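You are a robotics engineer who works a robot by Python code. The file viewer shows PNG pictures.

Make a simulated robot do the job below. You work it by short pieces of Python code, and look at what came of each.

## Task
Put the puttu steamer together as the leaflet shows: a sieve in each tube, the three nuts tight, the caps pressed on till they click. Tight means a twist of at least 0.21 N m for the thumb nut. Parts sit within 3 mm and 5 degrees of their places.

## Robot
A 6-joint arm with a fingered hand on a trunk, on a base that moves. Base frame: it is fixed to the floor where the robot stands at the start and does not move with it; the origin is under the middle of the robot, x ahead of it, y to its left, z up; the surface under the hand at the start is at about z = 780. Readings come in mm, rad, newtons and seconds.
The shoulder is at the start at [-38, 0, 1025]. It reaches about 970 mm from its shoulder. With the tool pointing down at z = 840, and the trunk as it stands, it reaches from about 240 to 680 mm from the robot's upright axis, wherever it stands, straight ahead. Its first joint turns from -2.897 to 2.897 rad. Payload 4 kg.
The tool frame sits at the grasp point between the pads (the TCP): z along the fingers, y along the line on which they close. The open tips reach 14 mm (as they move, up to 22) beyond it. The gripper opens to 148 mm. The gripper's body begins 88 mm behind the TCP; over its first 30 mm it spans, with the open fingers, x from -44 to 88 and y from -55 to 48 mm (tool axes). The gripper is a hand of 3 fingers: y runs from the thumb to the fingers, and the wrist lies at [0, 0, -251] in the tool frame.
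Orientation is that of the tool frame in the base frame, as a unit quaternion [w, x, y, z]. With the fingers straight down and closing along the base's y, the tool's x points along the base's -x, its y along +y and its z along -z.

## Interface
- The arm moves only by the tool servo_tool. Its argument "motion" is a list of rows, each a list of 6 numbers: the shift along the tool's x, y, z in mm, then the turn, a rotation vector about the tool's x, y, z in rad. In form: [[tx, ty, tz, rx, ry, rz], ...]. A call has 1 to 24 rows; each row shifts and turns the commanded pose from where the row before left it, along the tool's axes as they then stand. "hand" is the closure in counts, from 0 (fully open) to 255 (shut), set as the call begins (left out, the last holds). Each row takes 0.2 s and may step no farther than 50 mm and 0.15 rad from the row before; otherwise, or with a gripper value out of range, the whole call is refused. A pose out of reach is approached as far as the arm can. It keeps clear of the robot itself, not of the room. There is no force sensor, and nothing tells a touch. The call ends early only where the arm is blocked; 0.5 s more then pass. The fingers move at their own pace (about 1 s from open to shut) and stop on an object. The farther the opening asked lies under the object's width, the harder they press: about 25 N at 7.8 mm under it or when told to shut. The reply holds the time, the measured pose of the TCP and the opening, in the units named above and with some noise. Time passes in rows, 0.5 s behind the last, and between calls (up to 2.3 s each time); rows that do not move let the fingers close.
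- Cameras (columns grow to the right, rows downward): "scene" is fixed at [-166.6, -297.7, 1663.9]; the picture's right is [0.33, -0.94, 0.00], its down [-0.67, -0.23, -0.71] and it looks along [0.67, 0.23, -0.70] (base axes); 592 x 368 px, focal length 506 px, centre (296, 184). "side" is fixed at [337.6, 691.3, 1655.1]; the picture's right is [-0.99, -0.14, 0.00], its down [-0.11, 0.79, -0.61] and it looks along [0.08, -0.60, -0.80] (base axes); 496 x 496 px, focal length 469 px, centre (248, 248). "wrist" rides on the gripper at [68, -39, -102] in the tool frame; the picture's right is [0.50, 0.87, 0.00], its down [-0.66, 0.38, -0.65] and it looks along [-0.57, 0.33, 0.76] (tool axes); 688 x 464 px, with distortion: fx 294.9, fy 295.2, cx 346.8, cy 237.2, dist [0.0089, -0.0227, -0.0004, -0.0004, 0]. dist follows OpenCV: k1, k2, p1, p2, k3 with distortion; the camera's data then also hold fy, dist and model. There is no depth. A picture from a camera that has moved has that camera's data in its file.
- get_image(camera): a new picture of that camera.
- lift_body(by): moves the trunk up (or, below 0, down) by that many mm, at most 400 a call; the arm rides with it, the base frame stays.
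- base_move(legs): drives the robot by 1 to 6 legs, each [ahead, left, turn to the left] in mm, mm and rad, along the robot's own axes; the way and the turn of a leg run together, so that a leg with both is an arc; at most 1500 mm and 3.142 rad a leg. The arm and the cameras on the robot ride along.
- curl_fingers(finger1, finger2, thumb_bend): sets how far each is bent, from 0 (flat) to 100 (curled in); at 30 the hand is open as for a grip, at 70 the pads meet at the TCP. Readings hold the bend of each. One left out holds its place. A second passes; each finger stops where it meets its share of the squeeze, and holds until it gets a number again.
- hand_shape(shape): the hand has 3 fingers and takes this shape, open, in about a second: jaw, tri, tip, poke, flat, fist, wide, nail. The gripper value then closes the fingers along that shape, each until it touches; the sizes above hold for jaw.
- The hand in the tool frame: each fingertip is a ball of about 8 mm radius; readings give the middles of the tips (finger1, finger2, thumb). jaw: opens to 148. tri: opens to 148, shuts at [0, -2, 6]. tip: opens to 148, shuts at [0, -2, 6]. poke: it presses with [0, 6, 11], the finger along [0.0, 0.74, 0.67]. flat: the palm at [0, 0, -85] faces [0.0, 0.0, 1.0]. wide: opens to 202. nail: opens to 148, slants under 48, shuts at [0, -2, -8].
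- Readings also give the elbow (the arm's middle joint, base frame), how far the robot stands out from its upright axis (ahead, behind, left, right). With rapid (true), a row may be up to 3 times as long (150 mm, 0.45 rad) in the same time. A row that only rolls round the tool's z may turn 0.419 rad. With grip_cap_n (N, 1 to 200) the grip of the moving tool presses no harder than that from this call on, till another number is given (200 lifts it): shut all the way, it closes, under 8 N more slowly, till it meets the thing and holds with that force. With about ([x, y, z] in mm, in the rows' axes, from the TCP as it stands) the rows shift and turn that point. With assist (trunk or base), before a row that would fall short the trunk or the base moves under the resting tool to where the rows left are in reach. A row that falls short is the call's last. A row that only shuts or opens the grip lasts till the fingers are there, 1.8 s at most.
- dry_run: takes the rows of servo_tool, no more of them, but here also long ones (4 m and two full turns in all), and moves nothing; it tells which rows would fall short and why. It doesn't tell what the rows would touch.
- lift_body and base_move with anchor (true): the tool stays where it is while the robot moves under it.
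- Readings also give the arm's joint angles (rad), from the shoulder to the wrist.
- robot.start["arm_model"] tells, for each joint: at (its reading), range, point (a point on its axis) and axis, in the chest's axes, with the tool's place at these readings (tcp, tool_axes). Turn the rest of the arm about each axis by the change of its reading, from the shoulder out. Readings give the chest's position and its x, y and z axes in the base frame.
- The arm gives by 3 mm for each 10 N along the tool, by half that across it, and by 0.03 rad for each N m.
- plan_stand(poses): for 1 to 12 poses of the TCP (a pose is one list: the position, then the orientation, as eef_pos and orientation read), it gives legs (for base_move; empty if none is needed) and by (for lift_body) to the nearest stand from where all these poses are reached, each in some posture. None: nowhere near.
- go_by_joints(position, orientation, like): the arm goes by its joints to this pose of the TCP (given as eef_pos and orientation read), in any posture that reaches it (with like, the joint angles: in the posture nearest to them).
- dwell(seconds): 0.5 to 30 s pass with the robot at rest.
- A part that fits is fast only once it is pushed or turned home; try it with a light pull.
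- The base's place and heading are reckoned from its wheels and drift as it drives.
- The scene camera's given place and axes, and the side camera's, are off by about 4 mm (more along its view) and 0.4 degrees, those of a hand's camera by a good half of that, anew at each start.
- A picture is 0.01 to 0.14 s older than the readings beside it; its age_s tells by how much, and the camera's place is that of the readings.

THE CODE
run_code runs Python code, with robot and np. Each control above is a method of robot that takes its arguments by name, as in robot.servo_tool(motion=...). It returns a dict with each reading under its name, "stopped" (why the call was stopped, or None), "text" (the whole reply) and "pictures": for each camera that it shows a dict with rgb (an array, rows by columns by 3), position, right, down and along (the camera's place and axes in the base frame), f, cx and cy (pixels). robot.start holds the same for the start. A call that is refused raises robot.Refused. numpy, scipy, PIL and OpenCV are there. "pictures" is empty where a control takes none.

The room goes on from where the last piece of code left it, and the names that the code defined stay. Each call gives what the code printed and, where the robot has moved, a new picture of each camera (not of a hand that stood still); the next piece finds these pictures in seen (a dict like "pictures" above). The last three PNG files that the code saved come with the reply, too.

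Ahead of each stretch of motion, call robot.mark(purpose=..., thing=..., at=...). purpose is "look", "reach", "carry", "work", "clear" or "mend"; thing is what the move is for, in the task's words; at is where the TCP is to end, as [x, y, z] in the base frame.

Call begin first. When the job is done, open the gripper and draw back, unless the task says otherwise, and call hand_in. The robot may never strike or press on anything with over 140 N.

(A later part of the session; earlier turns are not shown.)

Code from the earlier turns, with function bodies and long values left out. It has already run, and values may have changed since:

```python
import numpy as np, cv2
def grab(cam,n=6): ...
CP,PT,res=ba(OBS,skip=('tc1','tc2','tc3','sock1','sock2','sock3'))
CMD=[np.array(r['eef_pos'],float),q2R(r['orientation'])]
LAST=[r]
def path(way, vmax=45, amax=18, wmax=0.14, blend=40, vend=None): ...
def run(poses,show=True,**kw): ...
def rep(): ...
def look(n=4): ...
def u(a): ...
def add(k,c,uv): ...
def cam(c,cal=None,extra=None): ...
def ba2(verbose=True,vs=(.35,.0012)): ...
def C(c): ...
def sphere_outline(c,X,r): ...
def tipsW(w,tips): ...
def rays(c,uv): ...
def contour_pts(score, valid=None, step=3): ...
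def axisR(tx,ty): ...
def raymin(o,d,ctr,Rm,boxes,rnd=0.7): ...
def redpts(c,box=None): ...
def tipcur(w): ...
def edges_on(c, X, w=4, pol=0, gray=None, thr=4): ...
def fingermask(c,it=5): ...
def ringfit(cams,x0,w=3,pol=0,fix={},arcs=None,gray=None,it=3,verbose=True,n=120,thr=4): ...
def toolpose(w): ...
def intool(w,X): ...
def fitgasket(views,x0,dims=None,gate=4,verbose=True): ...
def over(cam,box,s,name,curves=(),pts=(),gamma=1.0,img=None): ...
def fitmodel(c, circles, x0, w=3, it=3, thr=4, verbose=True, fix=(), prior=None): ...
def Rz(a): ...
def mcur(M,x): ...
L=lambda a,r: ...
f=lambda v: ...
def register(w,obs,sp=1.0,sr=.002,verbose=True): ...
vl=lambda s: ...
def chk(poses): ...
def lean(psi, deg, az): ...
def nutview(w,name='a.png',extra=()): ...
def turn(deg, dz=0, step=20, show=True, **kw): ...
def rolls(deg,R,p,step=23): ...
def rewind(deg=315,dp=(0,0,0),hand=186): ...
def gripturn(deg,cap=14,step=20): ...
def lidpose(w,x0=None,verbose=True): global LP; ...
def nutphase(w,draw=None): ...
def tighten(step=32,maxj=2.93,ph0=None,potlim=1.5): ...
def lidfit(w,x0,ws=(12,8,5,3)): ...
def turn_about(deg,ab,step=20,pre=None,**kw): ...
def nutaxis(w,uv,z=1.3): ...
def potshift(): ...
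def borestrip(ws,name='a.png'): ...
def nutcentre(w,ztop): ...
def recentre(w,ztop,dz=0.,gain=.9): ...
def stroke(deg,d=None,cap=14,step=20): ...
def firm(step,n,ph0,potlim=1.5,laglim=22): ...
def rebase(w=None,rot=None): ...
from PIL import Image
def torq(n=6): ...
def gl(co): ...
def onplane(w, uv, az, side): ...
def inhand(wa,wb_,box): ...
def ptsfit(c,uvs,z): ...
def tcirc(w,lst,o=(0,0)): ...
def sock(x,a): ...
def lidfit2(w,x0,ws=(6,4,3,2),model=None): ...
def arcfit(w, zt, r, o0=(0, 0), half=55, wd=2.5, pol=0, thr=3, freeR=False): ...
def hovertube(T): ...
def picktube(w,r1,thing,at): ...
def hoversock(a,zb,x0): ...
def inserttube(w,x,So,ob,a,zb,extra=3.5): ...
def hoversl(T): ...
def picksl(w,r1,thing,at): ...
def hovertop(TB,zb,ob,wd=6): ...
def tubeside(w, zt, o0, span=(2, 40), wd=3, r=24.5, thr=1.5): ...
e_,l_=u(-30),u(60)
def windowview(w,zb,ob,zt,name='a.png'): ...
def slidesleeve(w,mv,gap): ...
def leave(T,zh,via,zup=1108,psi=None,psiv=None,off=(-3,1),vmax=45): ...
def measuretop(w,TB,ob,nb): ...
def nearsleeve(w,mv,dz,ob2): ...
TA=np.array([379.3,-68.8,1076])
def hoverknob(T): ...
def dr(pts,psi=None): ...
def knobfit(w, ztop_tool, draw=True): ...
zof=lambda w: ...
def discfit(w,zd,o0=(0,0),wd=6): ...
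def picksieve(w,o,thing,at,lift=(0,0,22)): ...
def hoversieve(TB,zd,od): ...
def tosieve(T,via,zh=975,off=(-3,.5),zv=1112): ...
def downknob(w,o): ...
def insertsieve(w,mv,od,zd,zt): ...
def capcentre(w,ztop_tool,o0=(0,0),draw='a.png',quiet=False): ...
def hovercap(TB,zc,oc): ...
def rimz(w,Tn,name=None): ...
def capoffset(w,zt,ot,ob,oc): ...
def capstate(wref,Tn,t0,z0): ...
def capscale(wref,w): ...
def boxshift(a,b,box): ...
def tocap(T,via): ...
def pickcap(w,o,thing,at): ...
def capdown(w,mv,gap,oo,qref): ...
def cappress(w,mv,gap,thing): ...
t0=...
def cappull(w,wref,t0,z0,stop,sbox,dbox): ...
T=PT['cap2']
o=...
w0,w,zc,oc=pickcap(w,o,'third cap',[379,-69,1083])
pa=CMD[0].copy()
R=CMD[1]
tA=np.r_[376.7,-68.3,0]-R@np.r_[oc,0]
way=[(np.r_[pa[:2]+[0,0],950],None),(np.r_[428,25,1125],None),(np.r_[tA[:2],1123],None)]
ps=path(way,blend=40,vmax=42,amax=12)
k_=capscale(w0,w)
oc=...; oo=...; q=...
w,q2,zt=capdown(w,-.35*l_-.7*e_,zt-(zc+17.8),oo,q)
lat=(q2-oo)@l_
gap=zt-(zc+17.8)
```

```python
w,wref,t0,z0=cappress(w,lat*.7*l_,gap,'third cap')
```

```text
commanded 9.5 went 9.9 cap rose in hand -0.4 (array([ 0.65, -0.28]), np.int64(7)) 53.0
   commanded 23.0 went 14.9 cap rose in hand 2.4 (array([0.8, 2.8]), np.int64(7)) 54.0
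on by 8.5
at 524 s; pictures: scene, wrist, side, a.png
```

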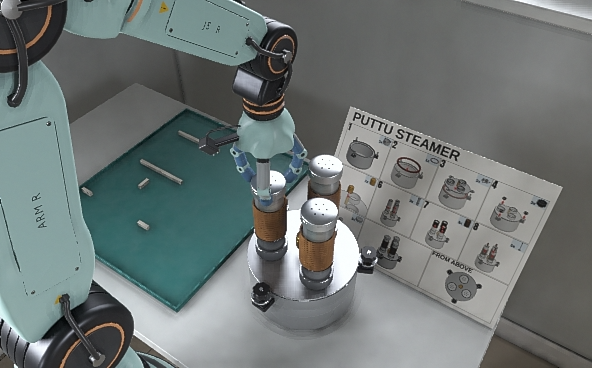

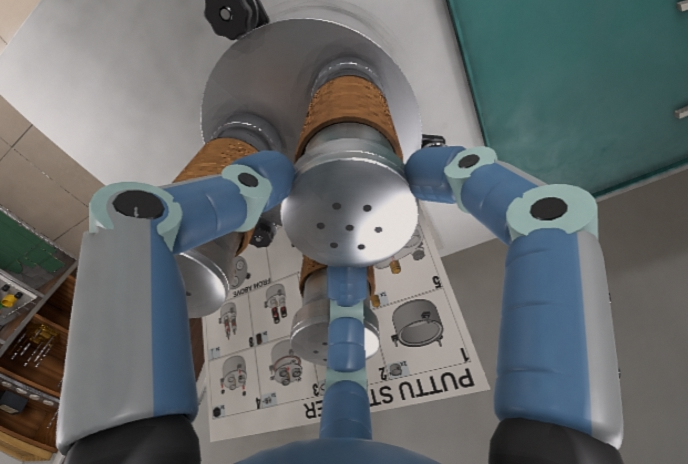

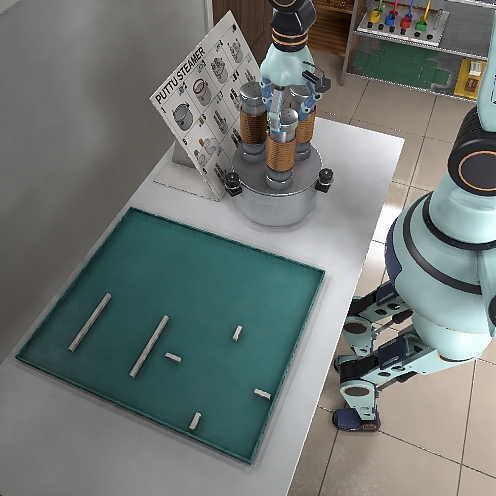

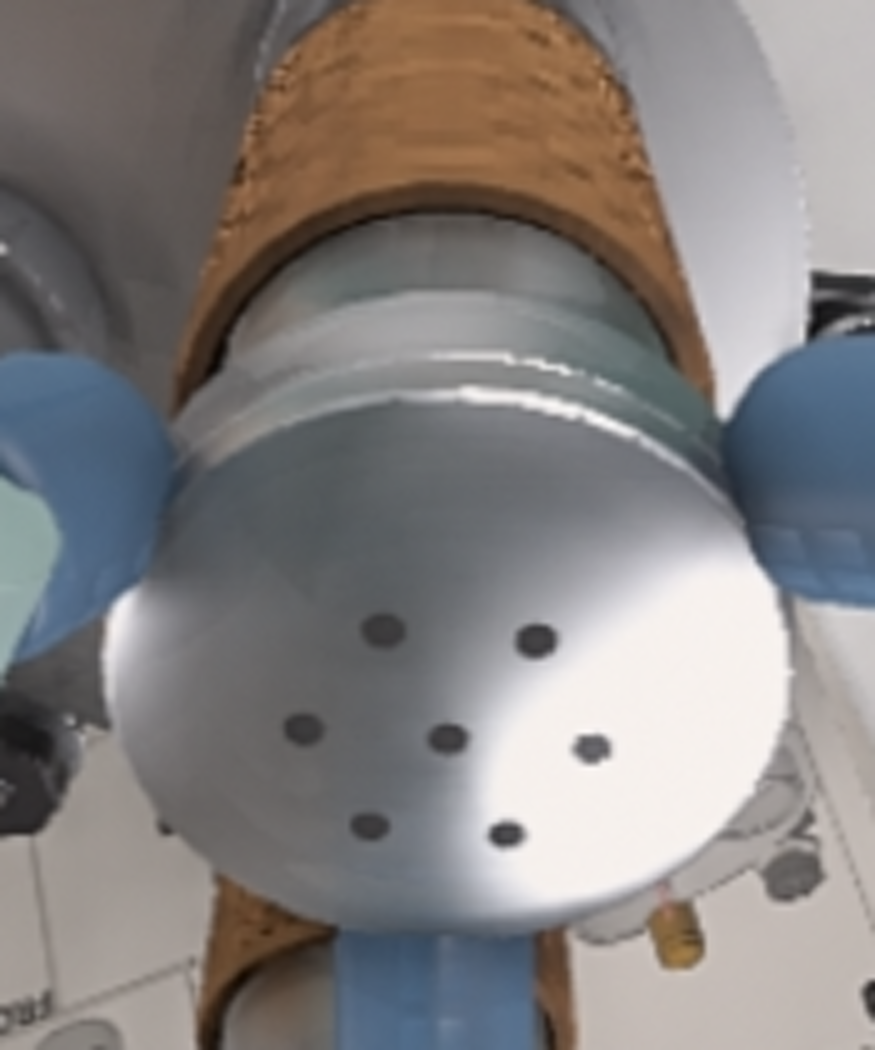

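```python
w,wB,sB,sC,dB,dC=cappull(w,wref,t0,z0,12.0,(255,208,285,242),(269,140,293,174))
print(z0-zof(wB),z0-zof(w),capscale(wref,wB),capscale(wref,w))
```

```text
hand rose 5.422481520892688 cap in hand (np.float64(-0.16359252462806728), array([ 0.08, -0.38]), np.int64(7))
sleeve in scene [ 0.03 -1.04] sleeve in side [ 0.11 -1.46]
sleeve edge in wrist [-0.02 -0.14] skirt edge in wrist [ 0.13 -0.33]
12.36080631521827 6.938324794325581 (np.float64(0.9726290943834204), array([ 0.77, -0.92]), np.int64(7)) (np.float64(0.8086983258279168), array([ 0.85, -1.31]), np.int64(7))
at 526 s; pictures: scene, wrist, side, a.png, b.png
```

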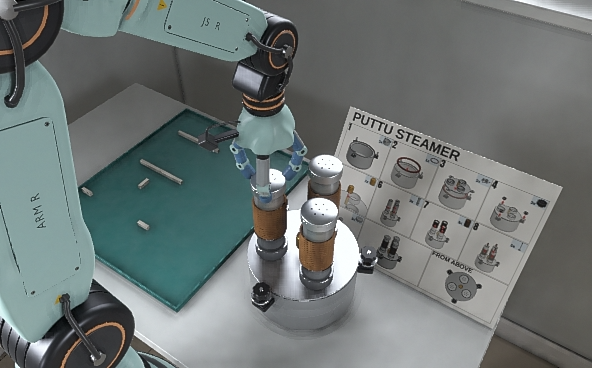

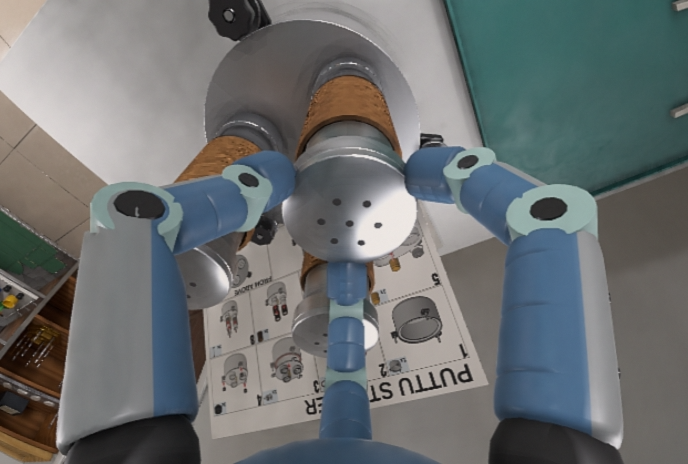

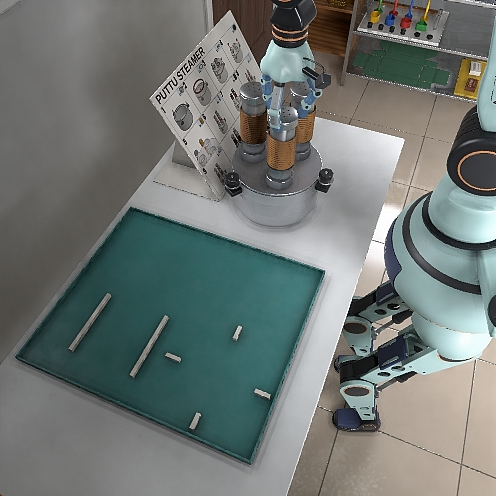

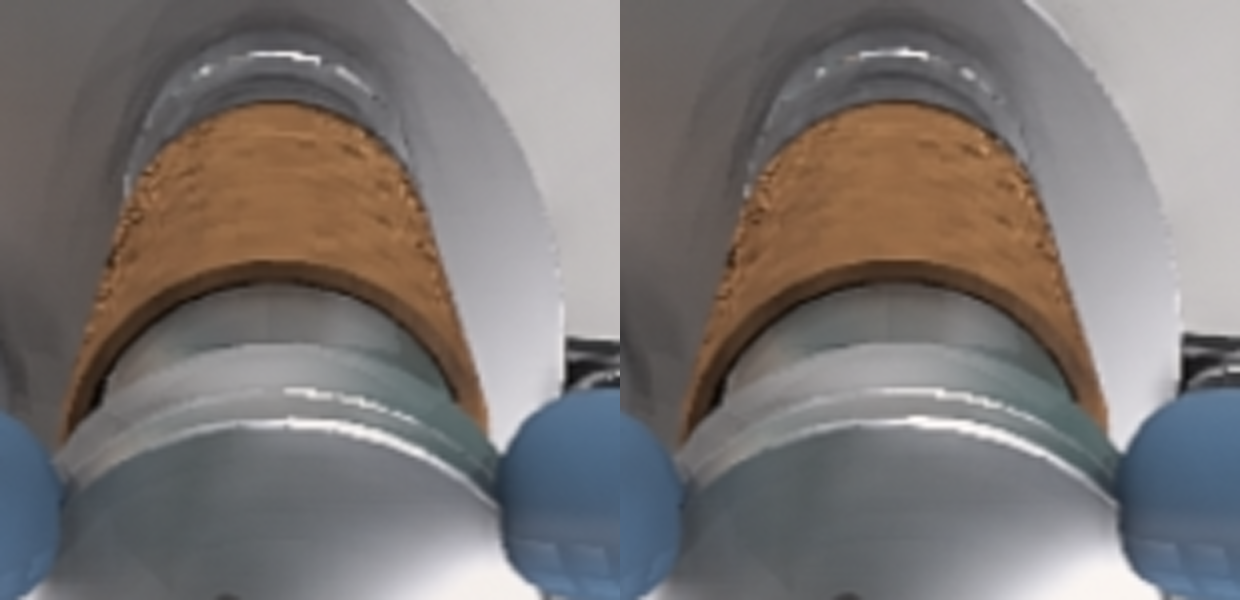

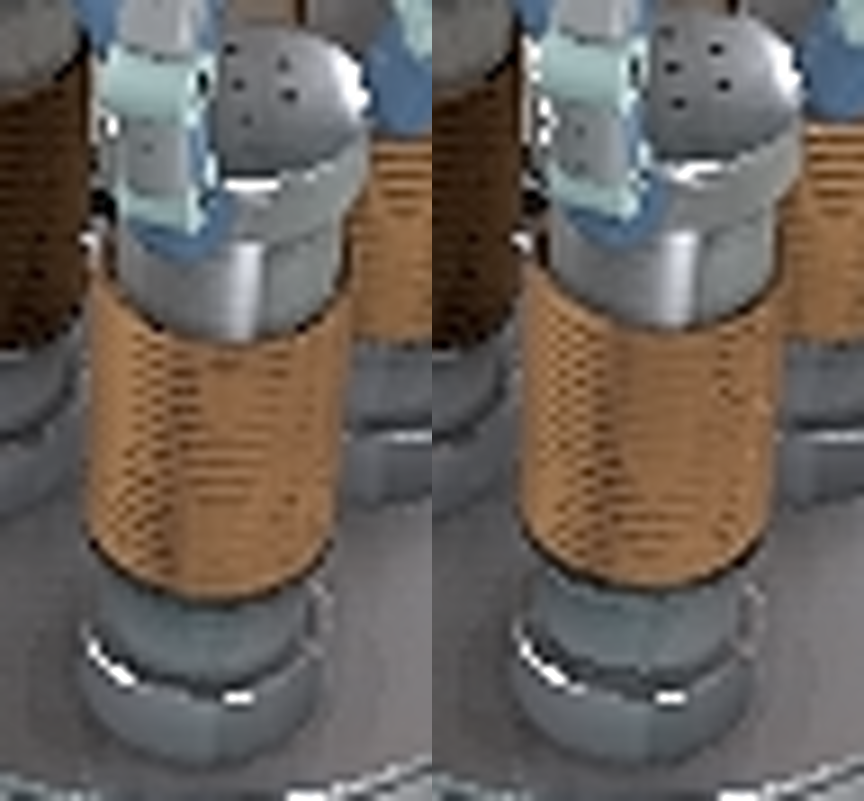

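```python
robot.mark(purpose='work',thing='third cap',at=[float(t0[0]),float(t0[1]),float(t0[2]-13)])
run([(t0+[0,0,-z_],CMD[1]) for z_ in (10.5,13.5,15.5)])
w=look(4);sD=grab('scene',8);dD=grab('side',8);sD['name']='scene';dD['name']='side'
print('went',z0-zof(w),'sleeve vs. before pull: scene',boxshift(sB,sD,(255,208,285,242)),'side',boxshift(dB,dD,(269,140,293,174)))
```

```text
t 526.7 pos [ 377.7  -69.9 1081.8] err [ 2.72 -0.76  2.29] rot err deg [0.  0.  0.1] yaw -73.9 w 53.8 tips [[29.6, 16.6, 6.0], [-29.9, 17.2, 4.3], [0.5, -31.8, 5.6]] j [0.342, -0.033, 0.0, 2.126, 0.047, 0.937, -0.644]
went 12.018499015804991 sleeve vs. before pull: scene [-0.03  0.08] side [0.01 0.13]
at 527 s; pictures: scene, wrist, side
```

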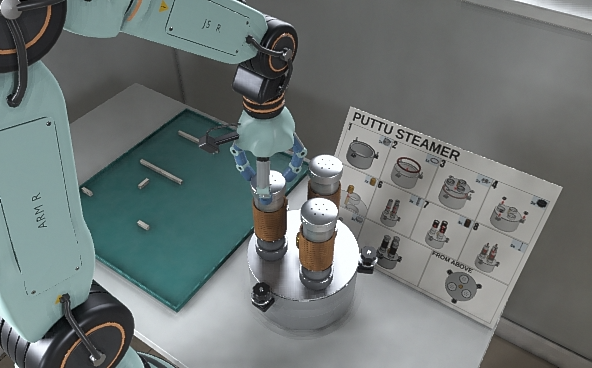

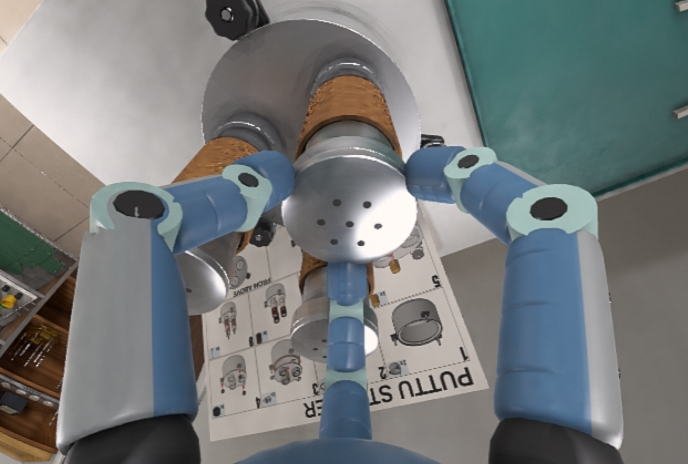

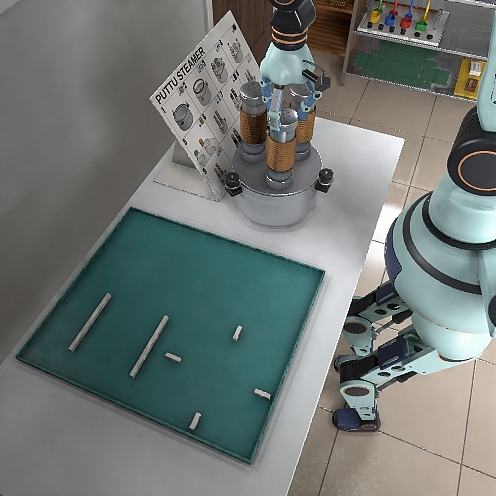

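```python
robot.mark(purpose='clear',thing='third cap',at=[370.,90.,1170.])
p=CMD[0].copy();p[2]+=2
run([(p,CMD[1]),(p,CMD[1])],hand=131,show=False)
print(LAST[0]['grip_width'])
up=p.copy();up[2]=1150
ps=path([(up,None),((370,90,1170),None)],vmax=40,amax=14,blend=25)
k=next(i for i,(a,_) in enumerate(ps) if a[2]>1125)+1
print([a.round() for a,_ in ps],k)
if LAST[0]['grip_width']>62:
    run(ps[:k],show=False)
    run(ps[k:],hand=0)
```

```text
67.5
[array([ 375.,  -69., 1090.]), array([ 375.,  -69., 1111.]), array([ 375.,  -66., 1141.]), array([ 374.,  -41., 1154.]), array([ 373.,   -6., 1158.]), array([ 372.,   28., 1162.]), array([ 371.,   61., 1166.]), array([ 370.,   82., 1169.]), array([ 370.,   90., 1170.])] 3
t 530.2 pos [ 371.8   90.  1169.8] err [ 1.8  0.  -0.2] rot err deg [0.23 0.11 0.01] yaw -74.0 w 147.6 tips [[71.1, 40.9, 6.3], [-70.8, 40.9, 6.6], [0.1, -82.1, 6.3]] j [-0.136, -0.185, 0.0, 2.019, -0.017, 1.19, -0.133]
at 530 s; pictures: scene, wrist, side
```

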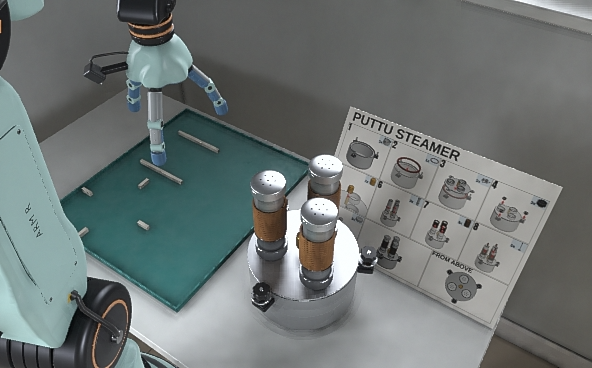

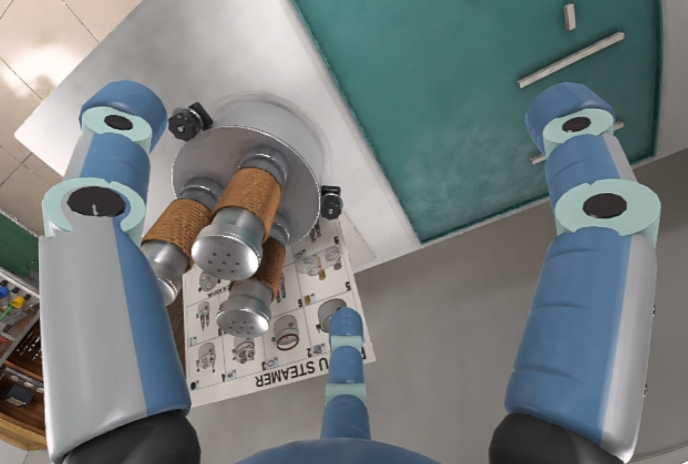

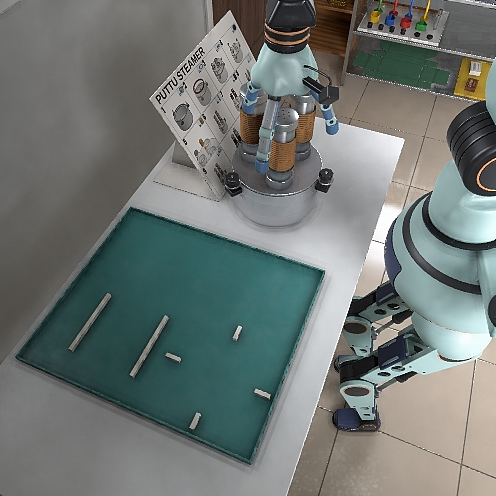

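```python
s=grab('scene',10);s['name']='scene';d=grab('side',10);d['name']='side';w=look(6)
over(C(s),(230,140,400,340),5,'a.png',[],gamma=.9)
over(C(s),(325,95,570,335),4,'b.png',[],gamma=.9)
over(C(w),(135,85,355,350),4,'c.png',[],gamma=.9)
print('sleeve A vs. seated: scene',boxshift(sD,s,(255,208,285,242)))
```

```text
sleeve A vs. seated: scene [0.14 0.44]
at 530 s; pictures: a.png, b.png, c.png
```

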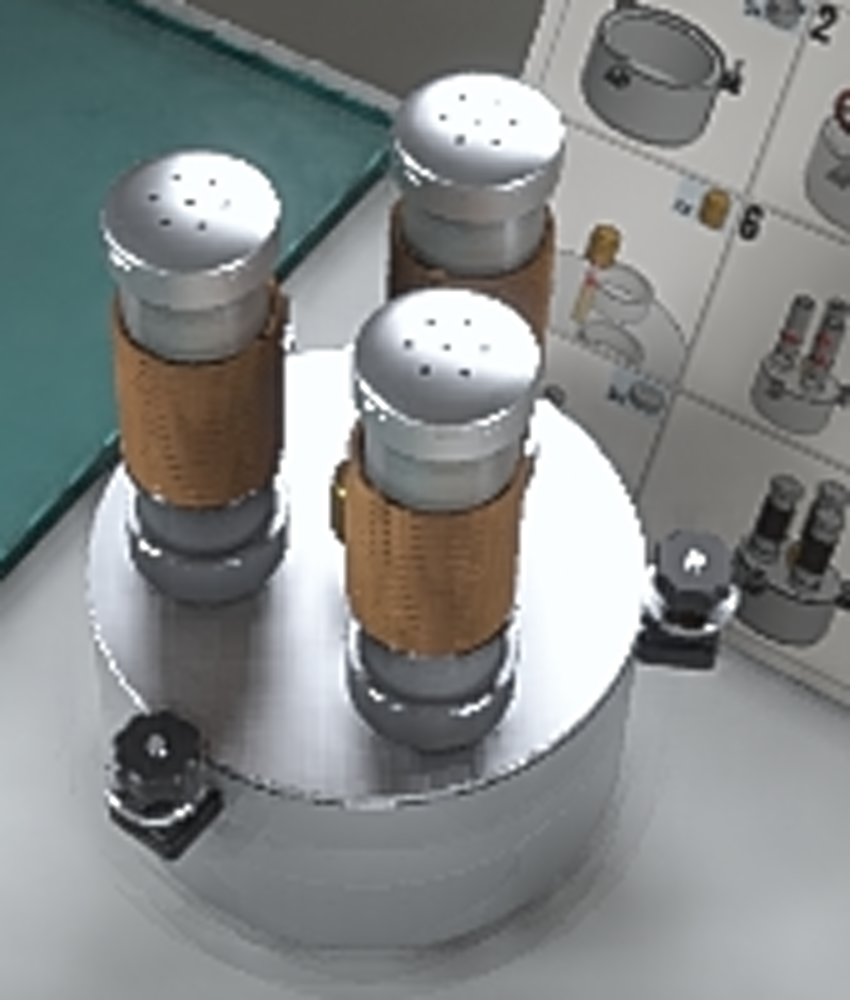

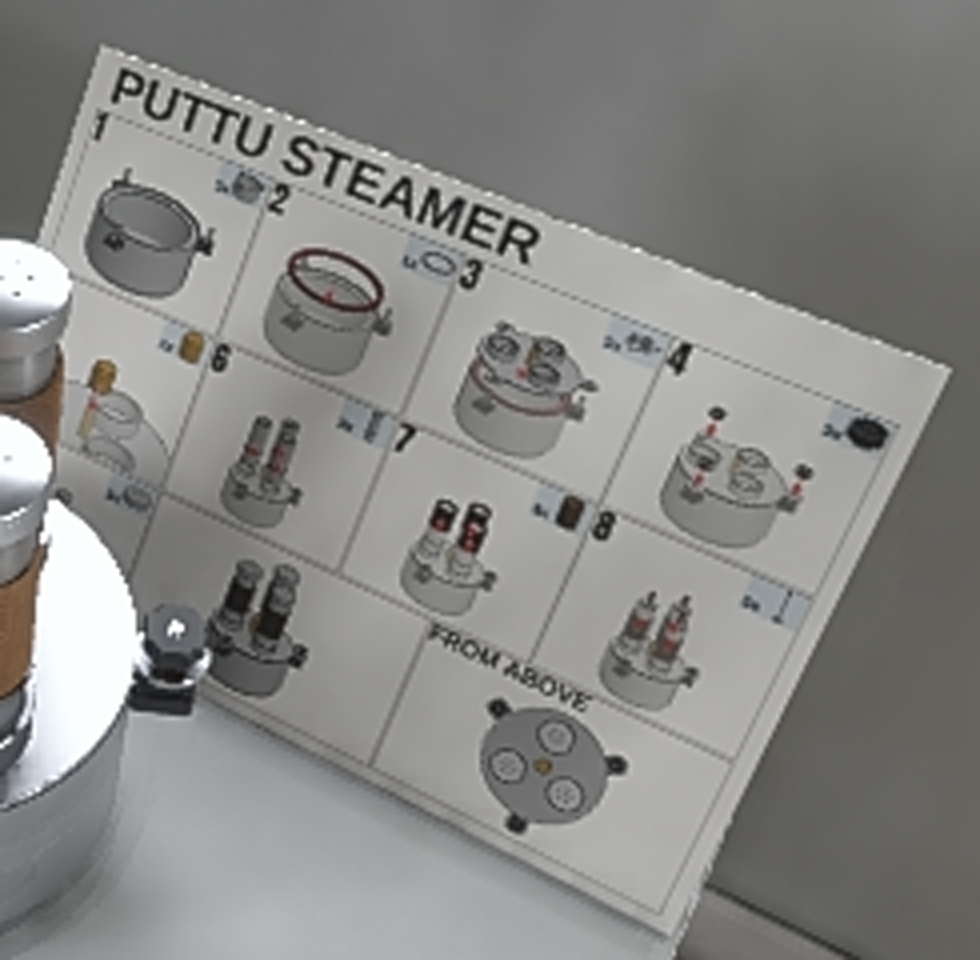

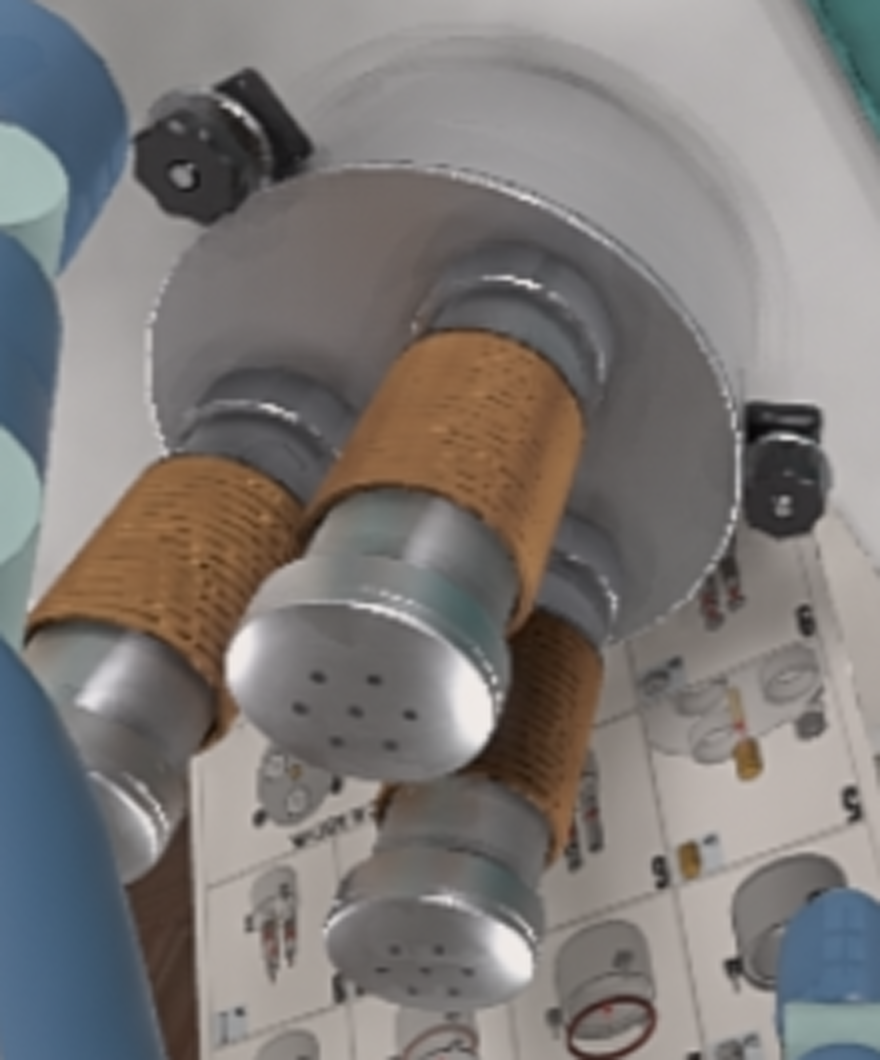

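```python
def ray_(v,px):
    x=(px[0]-v['cx'])/v['f'];y=(px[1]-v['cy'])/v['f']
    dd=np.array(v['along'])+x*np.array(v['right'])+y*np.array(v['down']);return np.array(v['position'],float),dd/np.linalg.norm(dd)
sc=C(s);wc=C(w)
print(type(sc), list(sc.keys()) if isinstance(sc,dict) else '')
P={}
for n,px in dict(A=(268,180.4),B=(319.2,209.4),Cc=(325.6,163.8)).items():
    o_,d_=ray_(sc,px);P[n]=o_+d_*(1088-o_[2])/d_[2];print(n,P[n].round(1))
print([round(float(np.linalg.norm(P[a]-P[b])),1) for a,b in (('A','B'),('B','Cc'),('Cc','A'))])
```

```text
<class 'dict'> ['position', 'right', 'down', 'along', 'f', 'cx', 'cy', 'age_s', 'rgb', 'r', 'name']
A [ 374.6  -70.8 1088. ]
B [ 340.3 -168.5 1088. ]
Cc [ 443.3 -148.4 1088. ]
[103.6, 104.9, 103.6]
at 530 s; pictures: none, as the robot has not moved
```

Request:
hand_in()

```text
Handed in.
```

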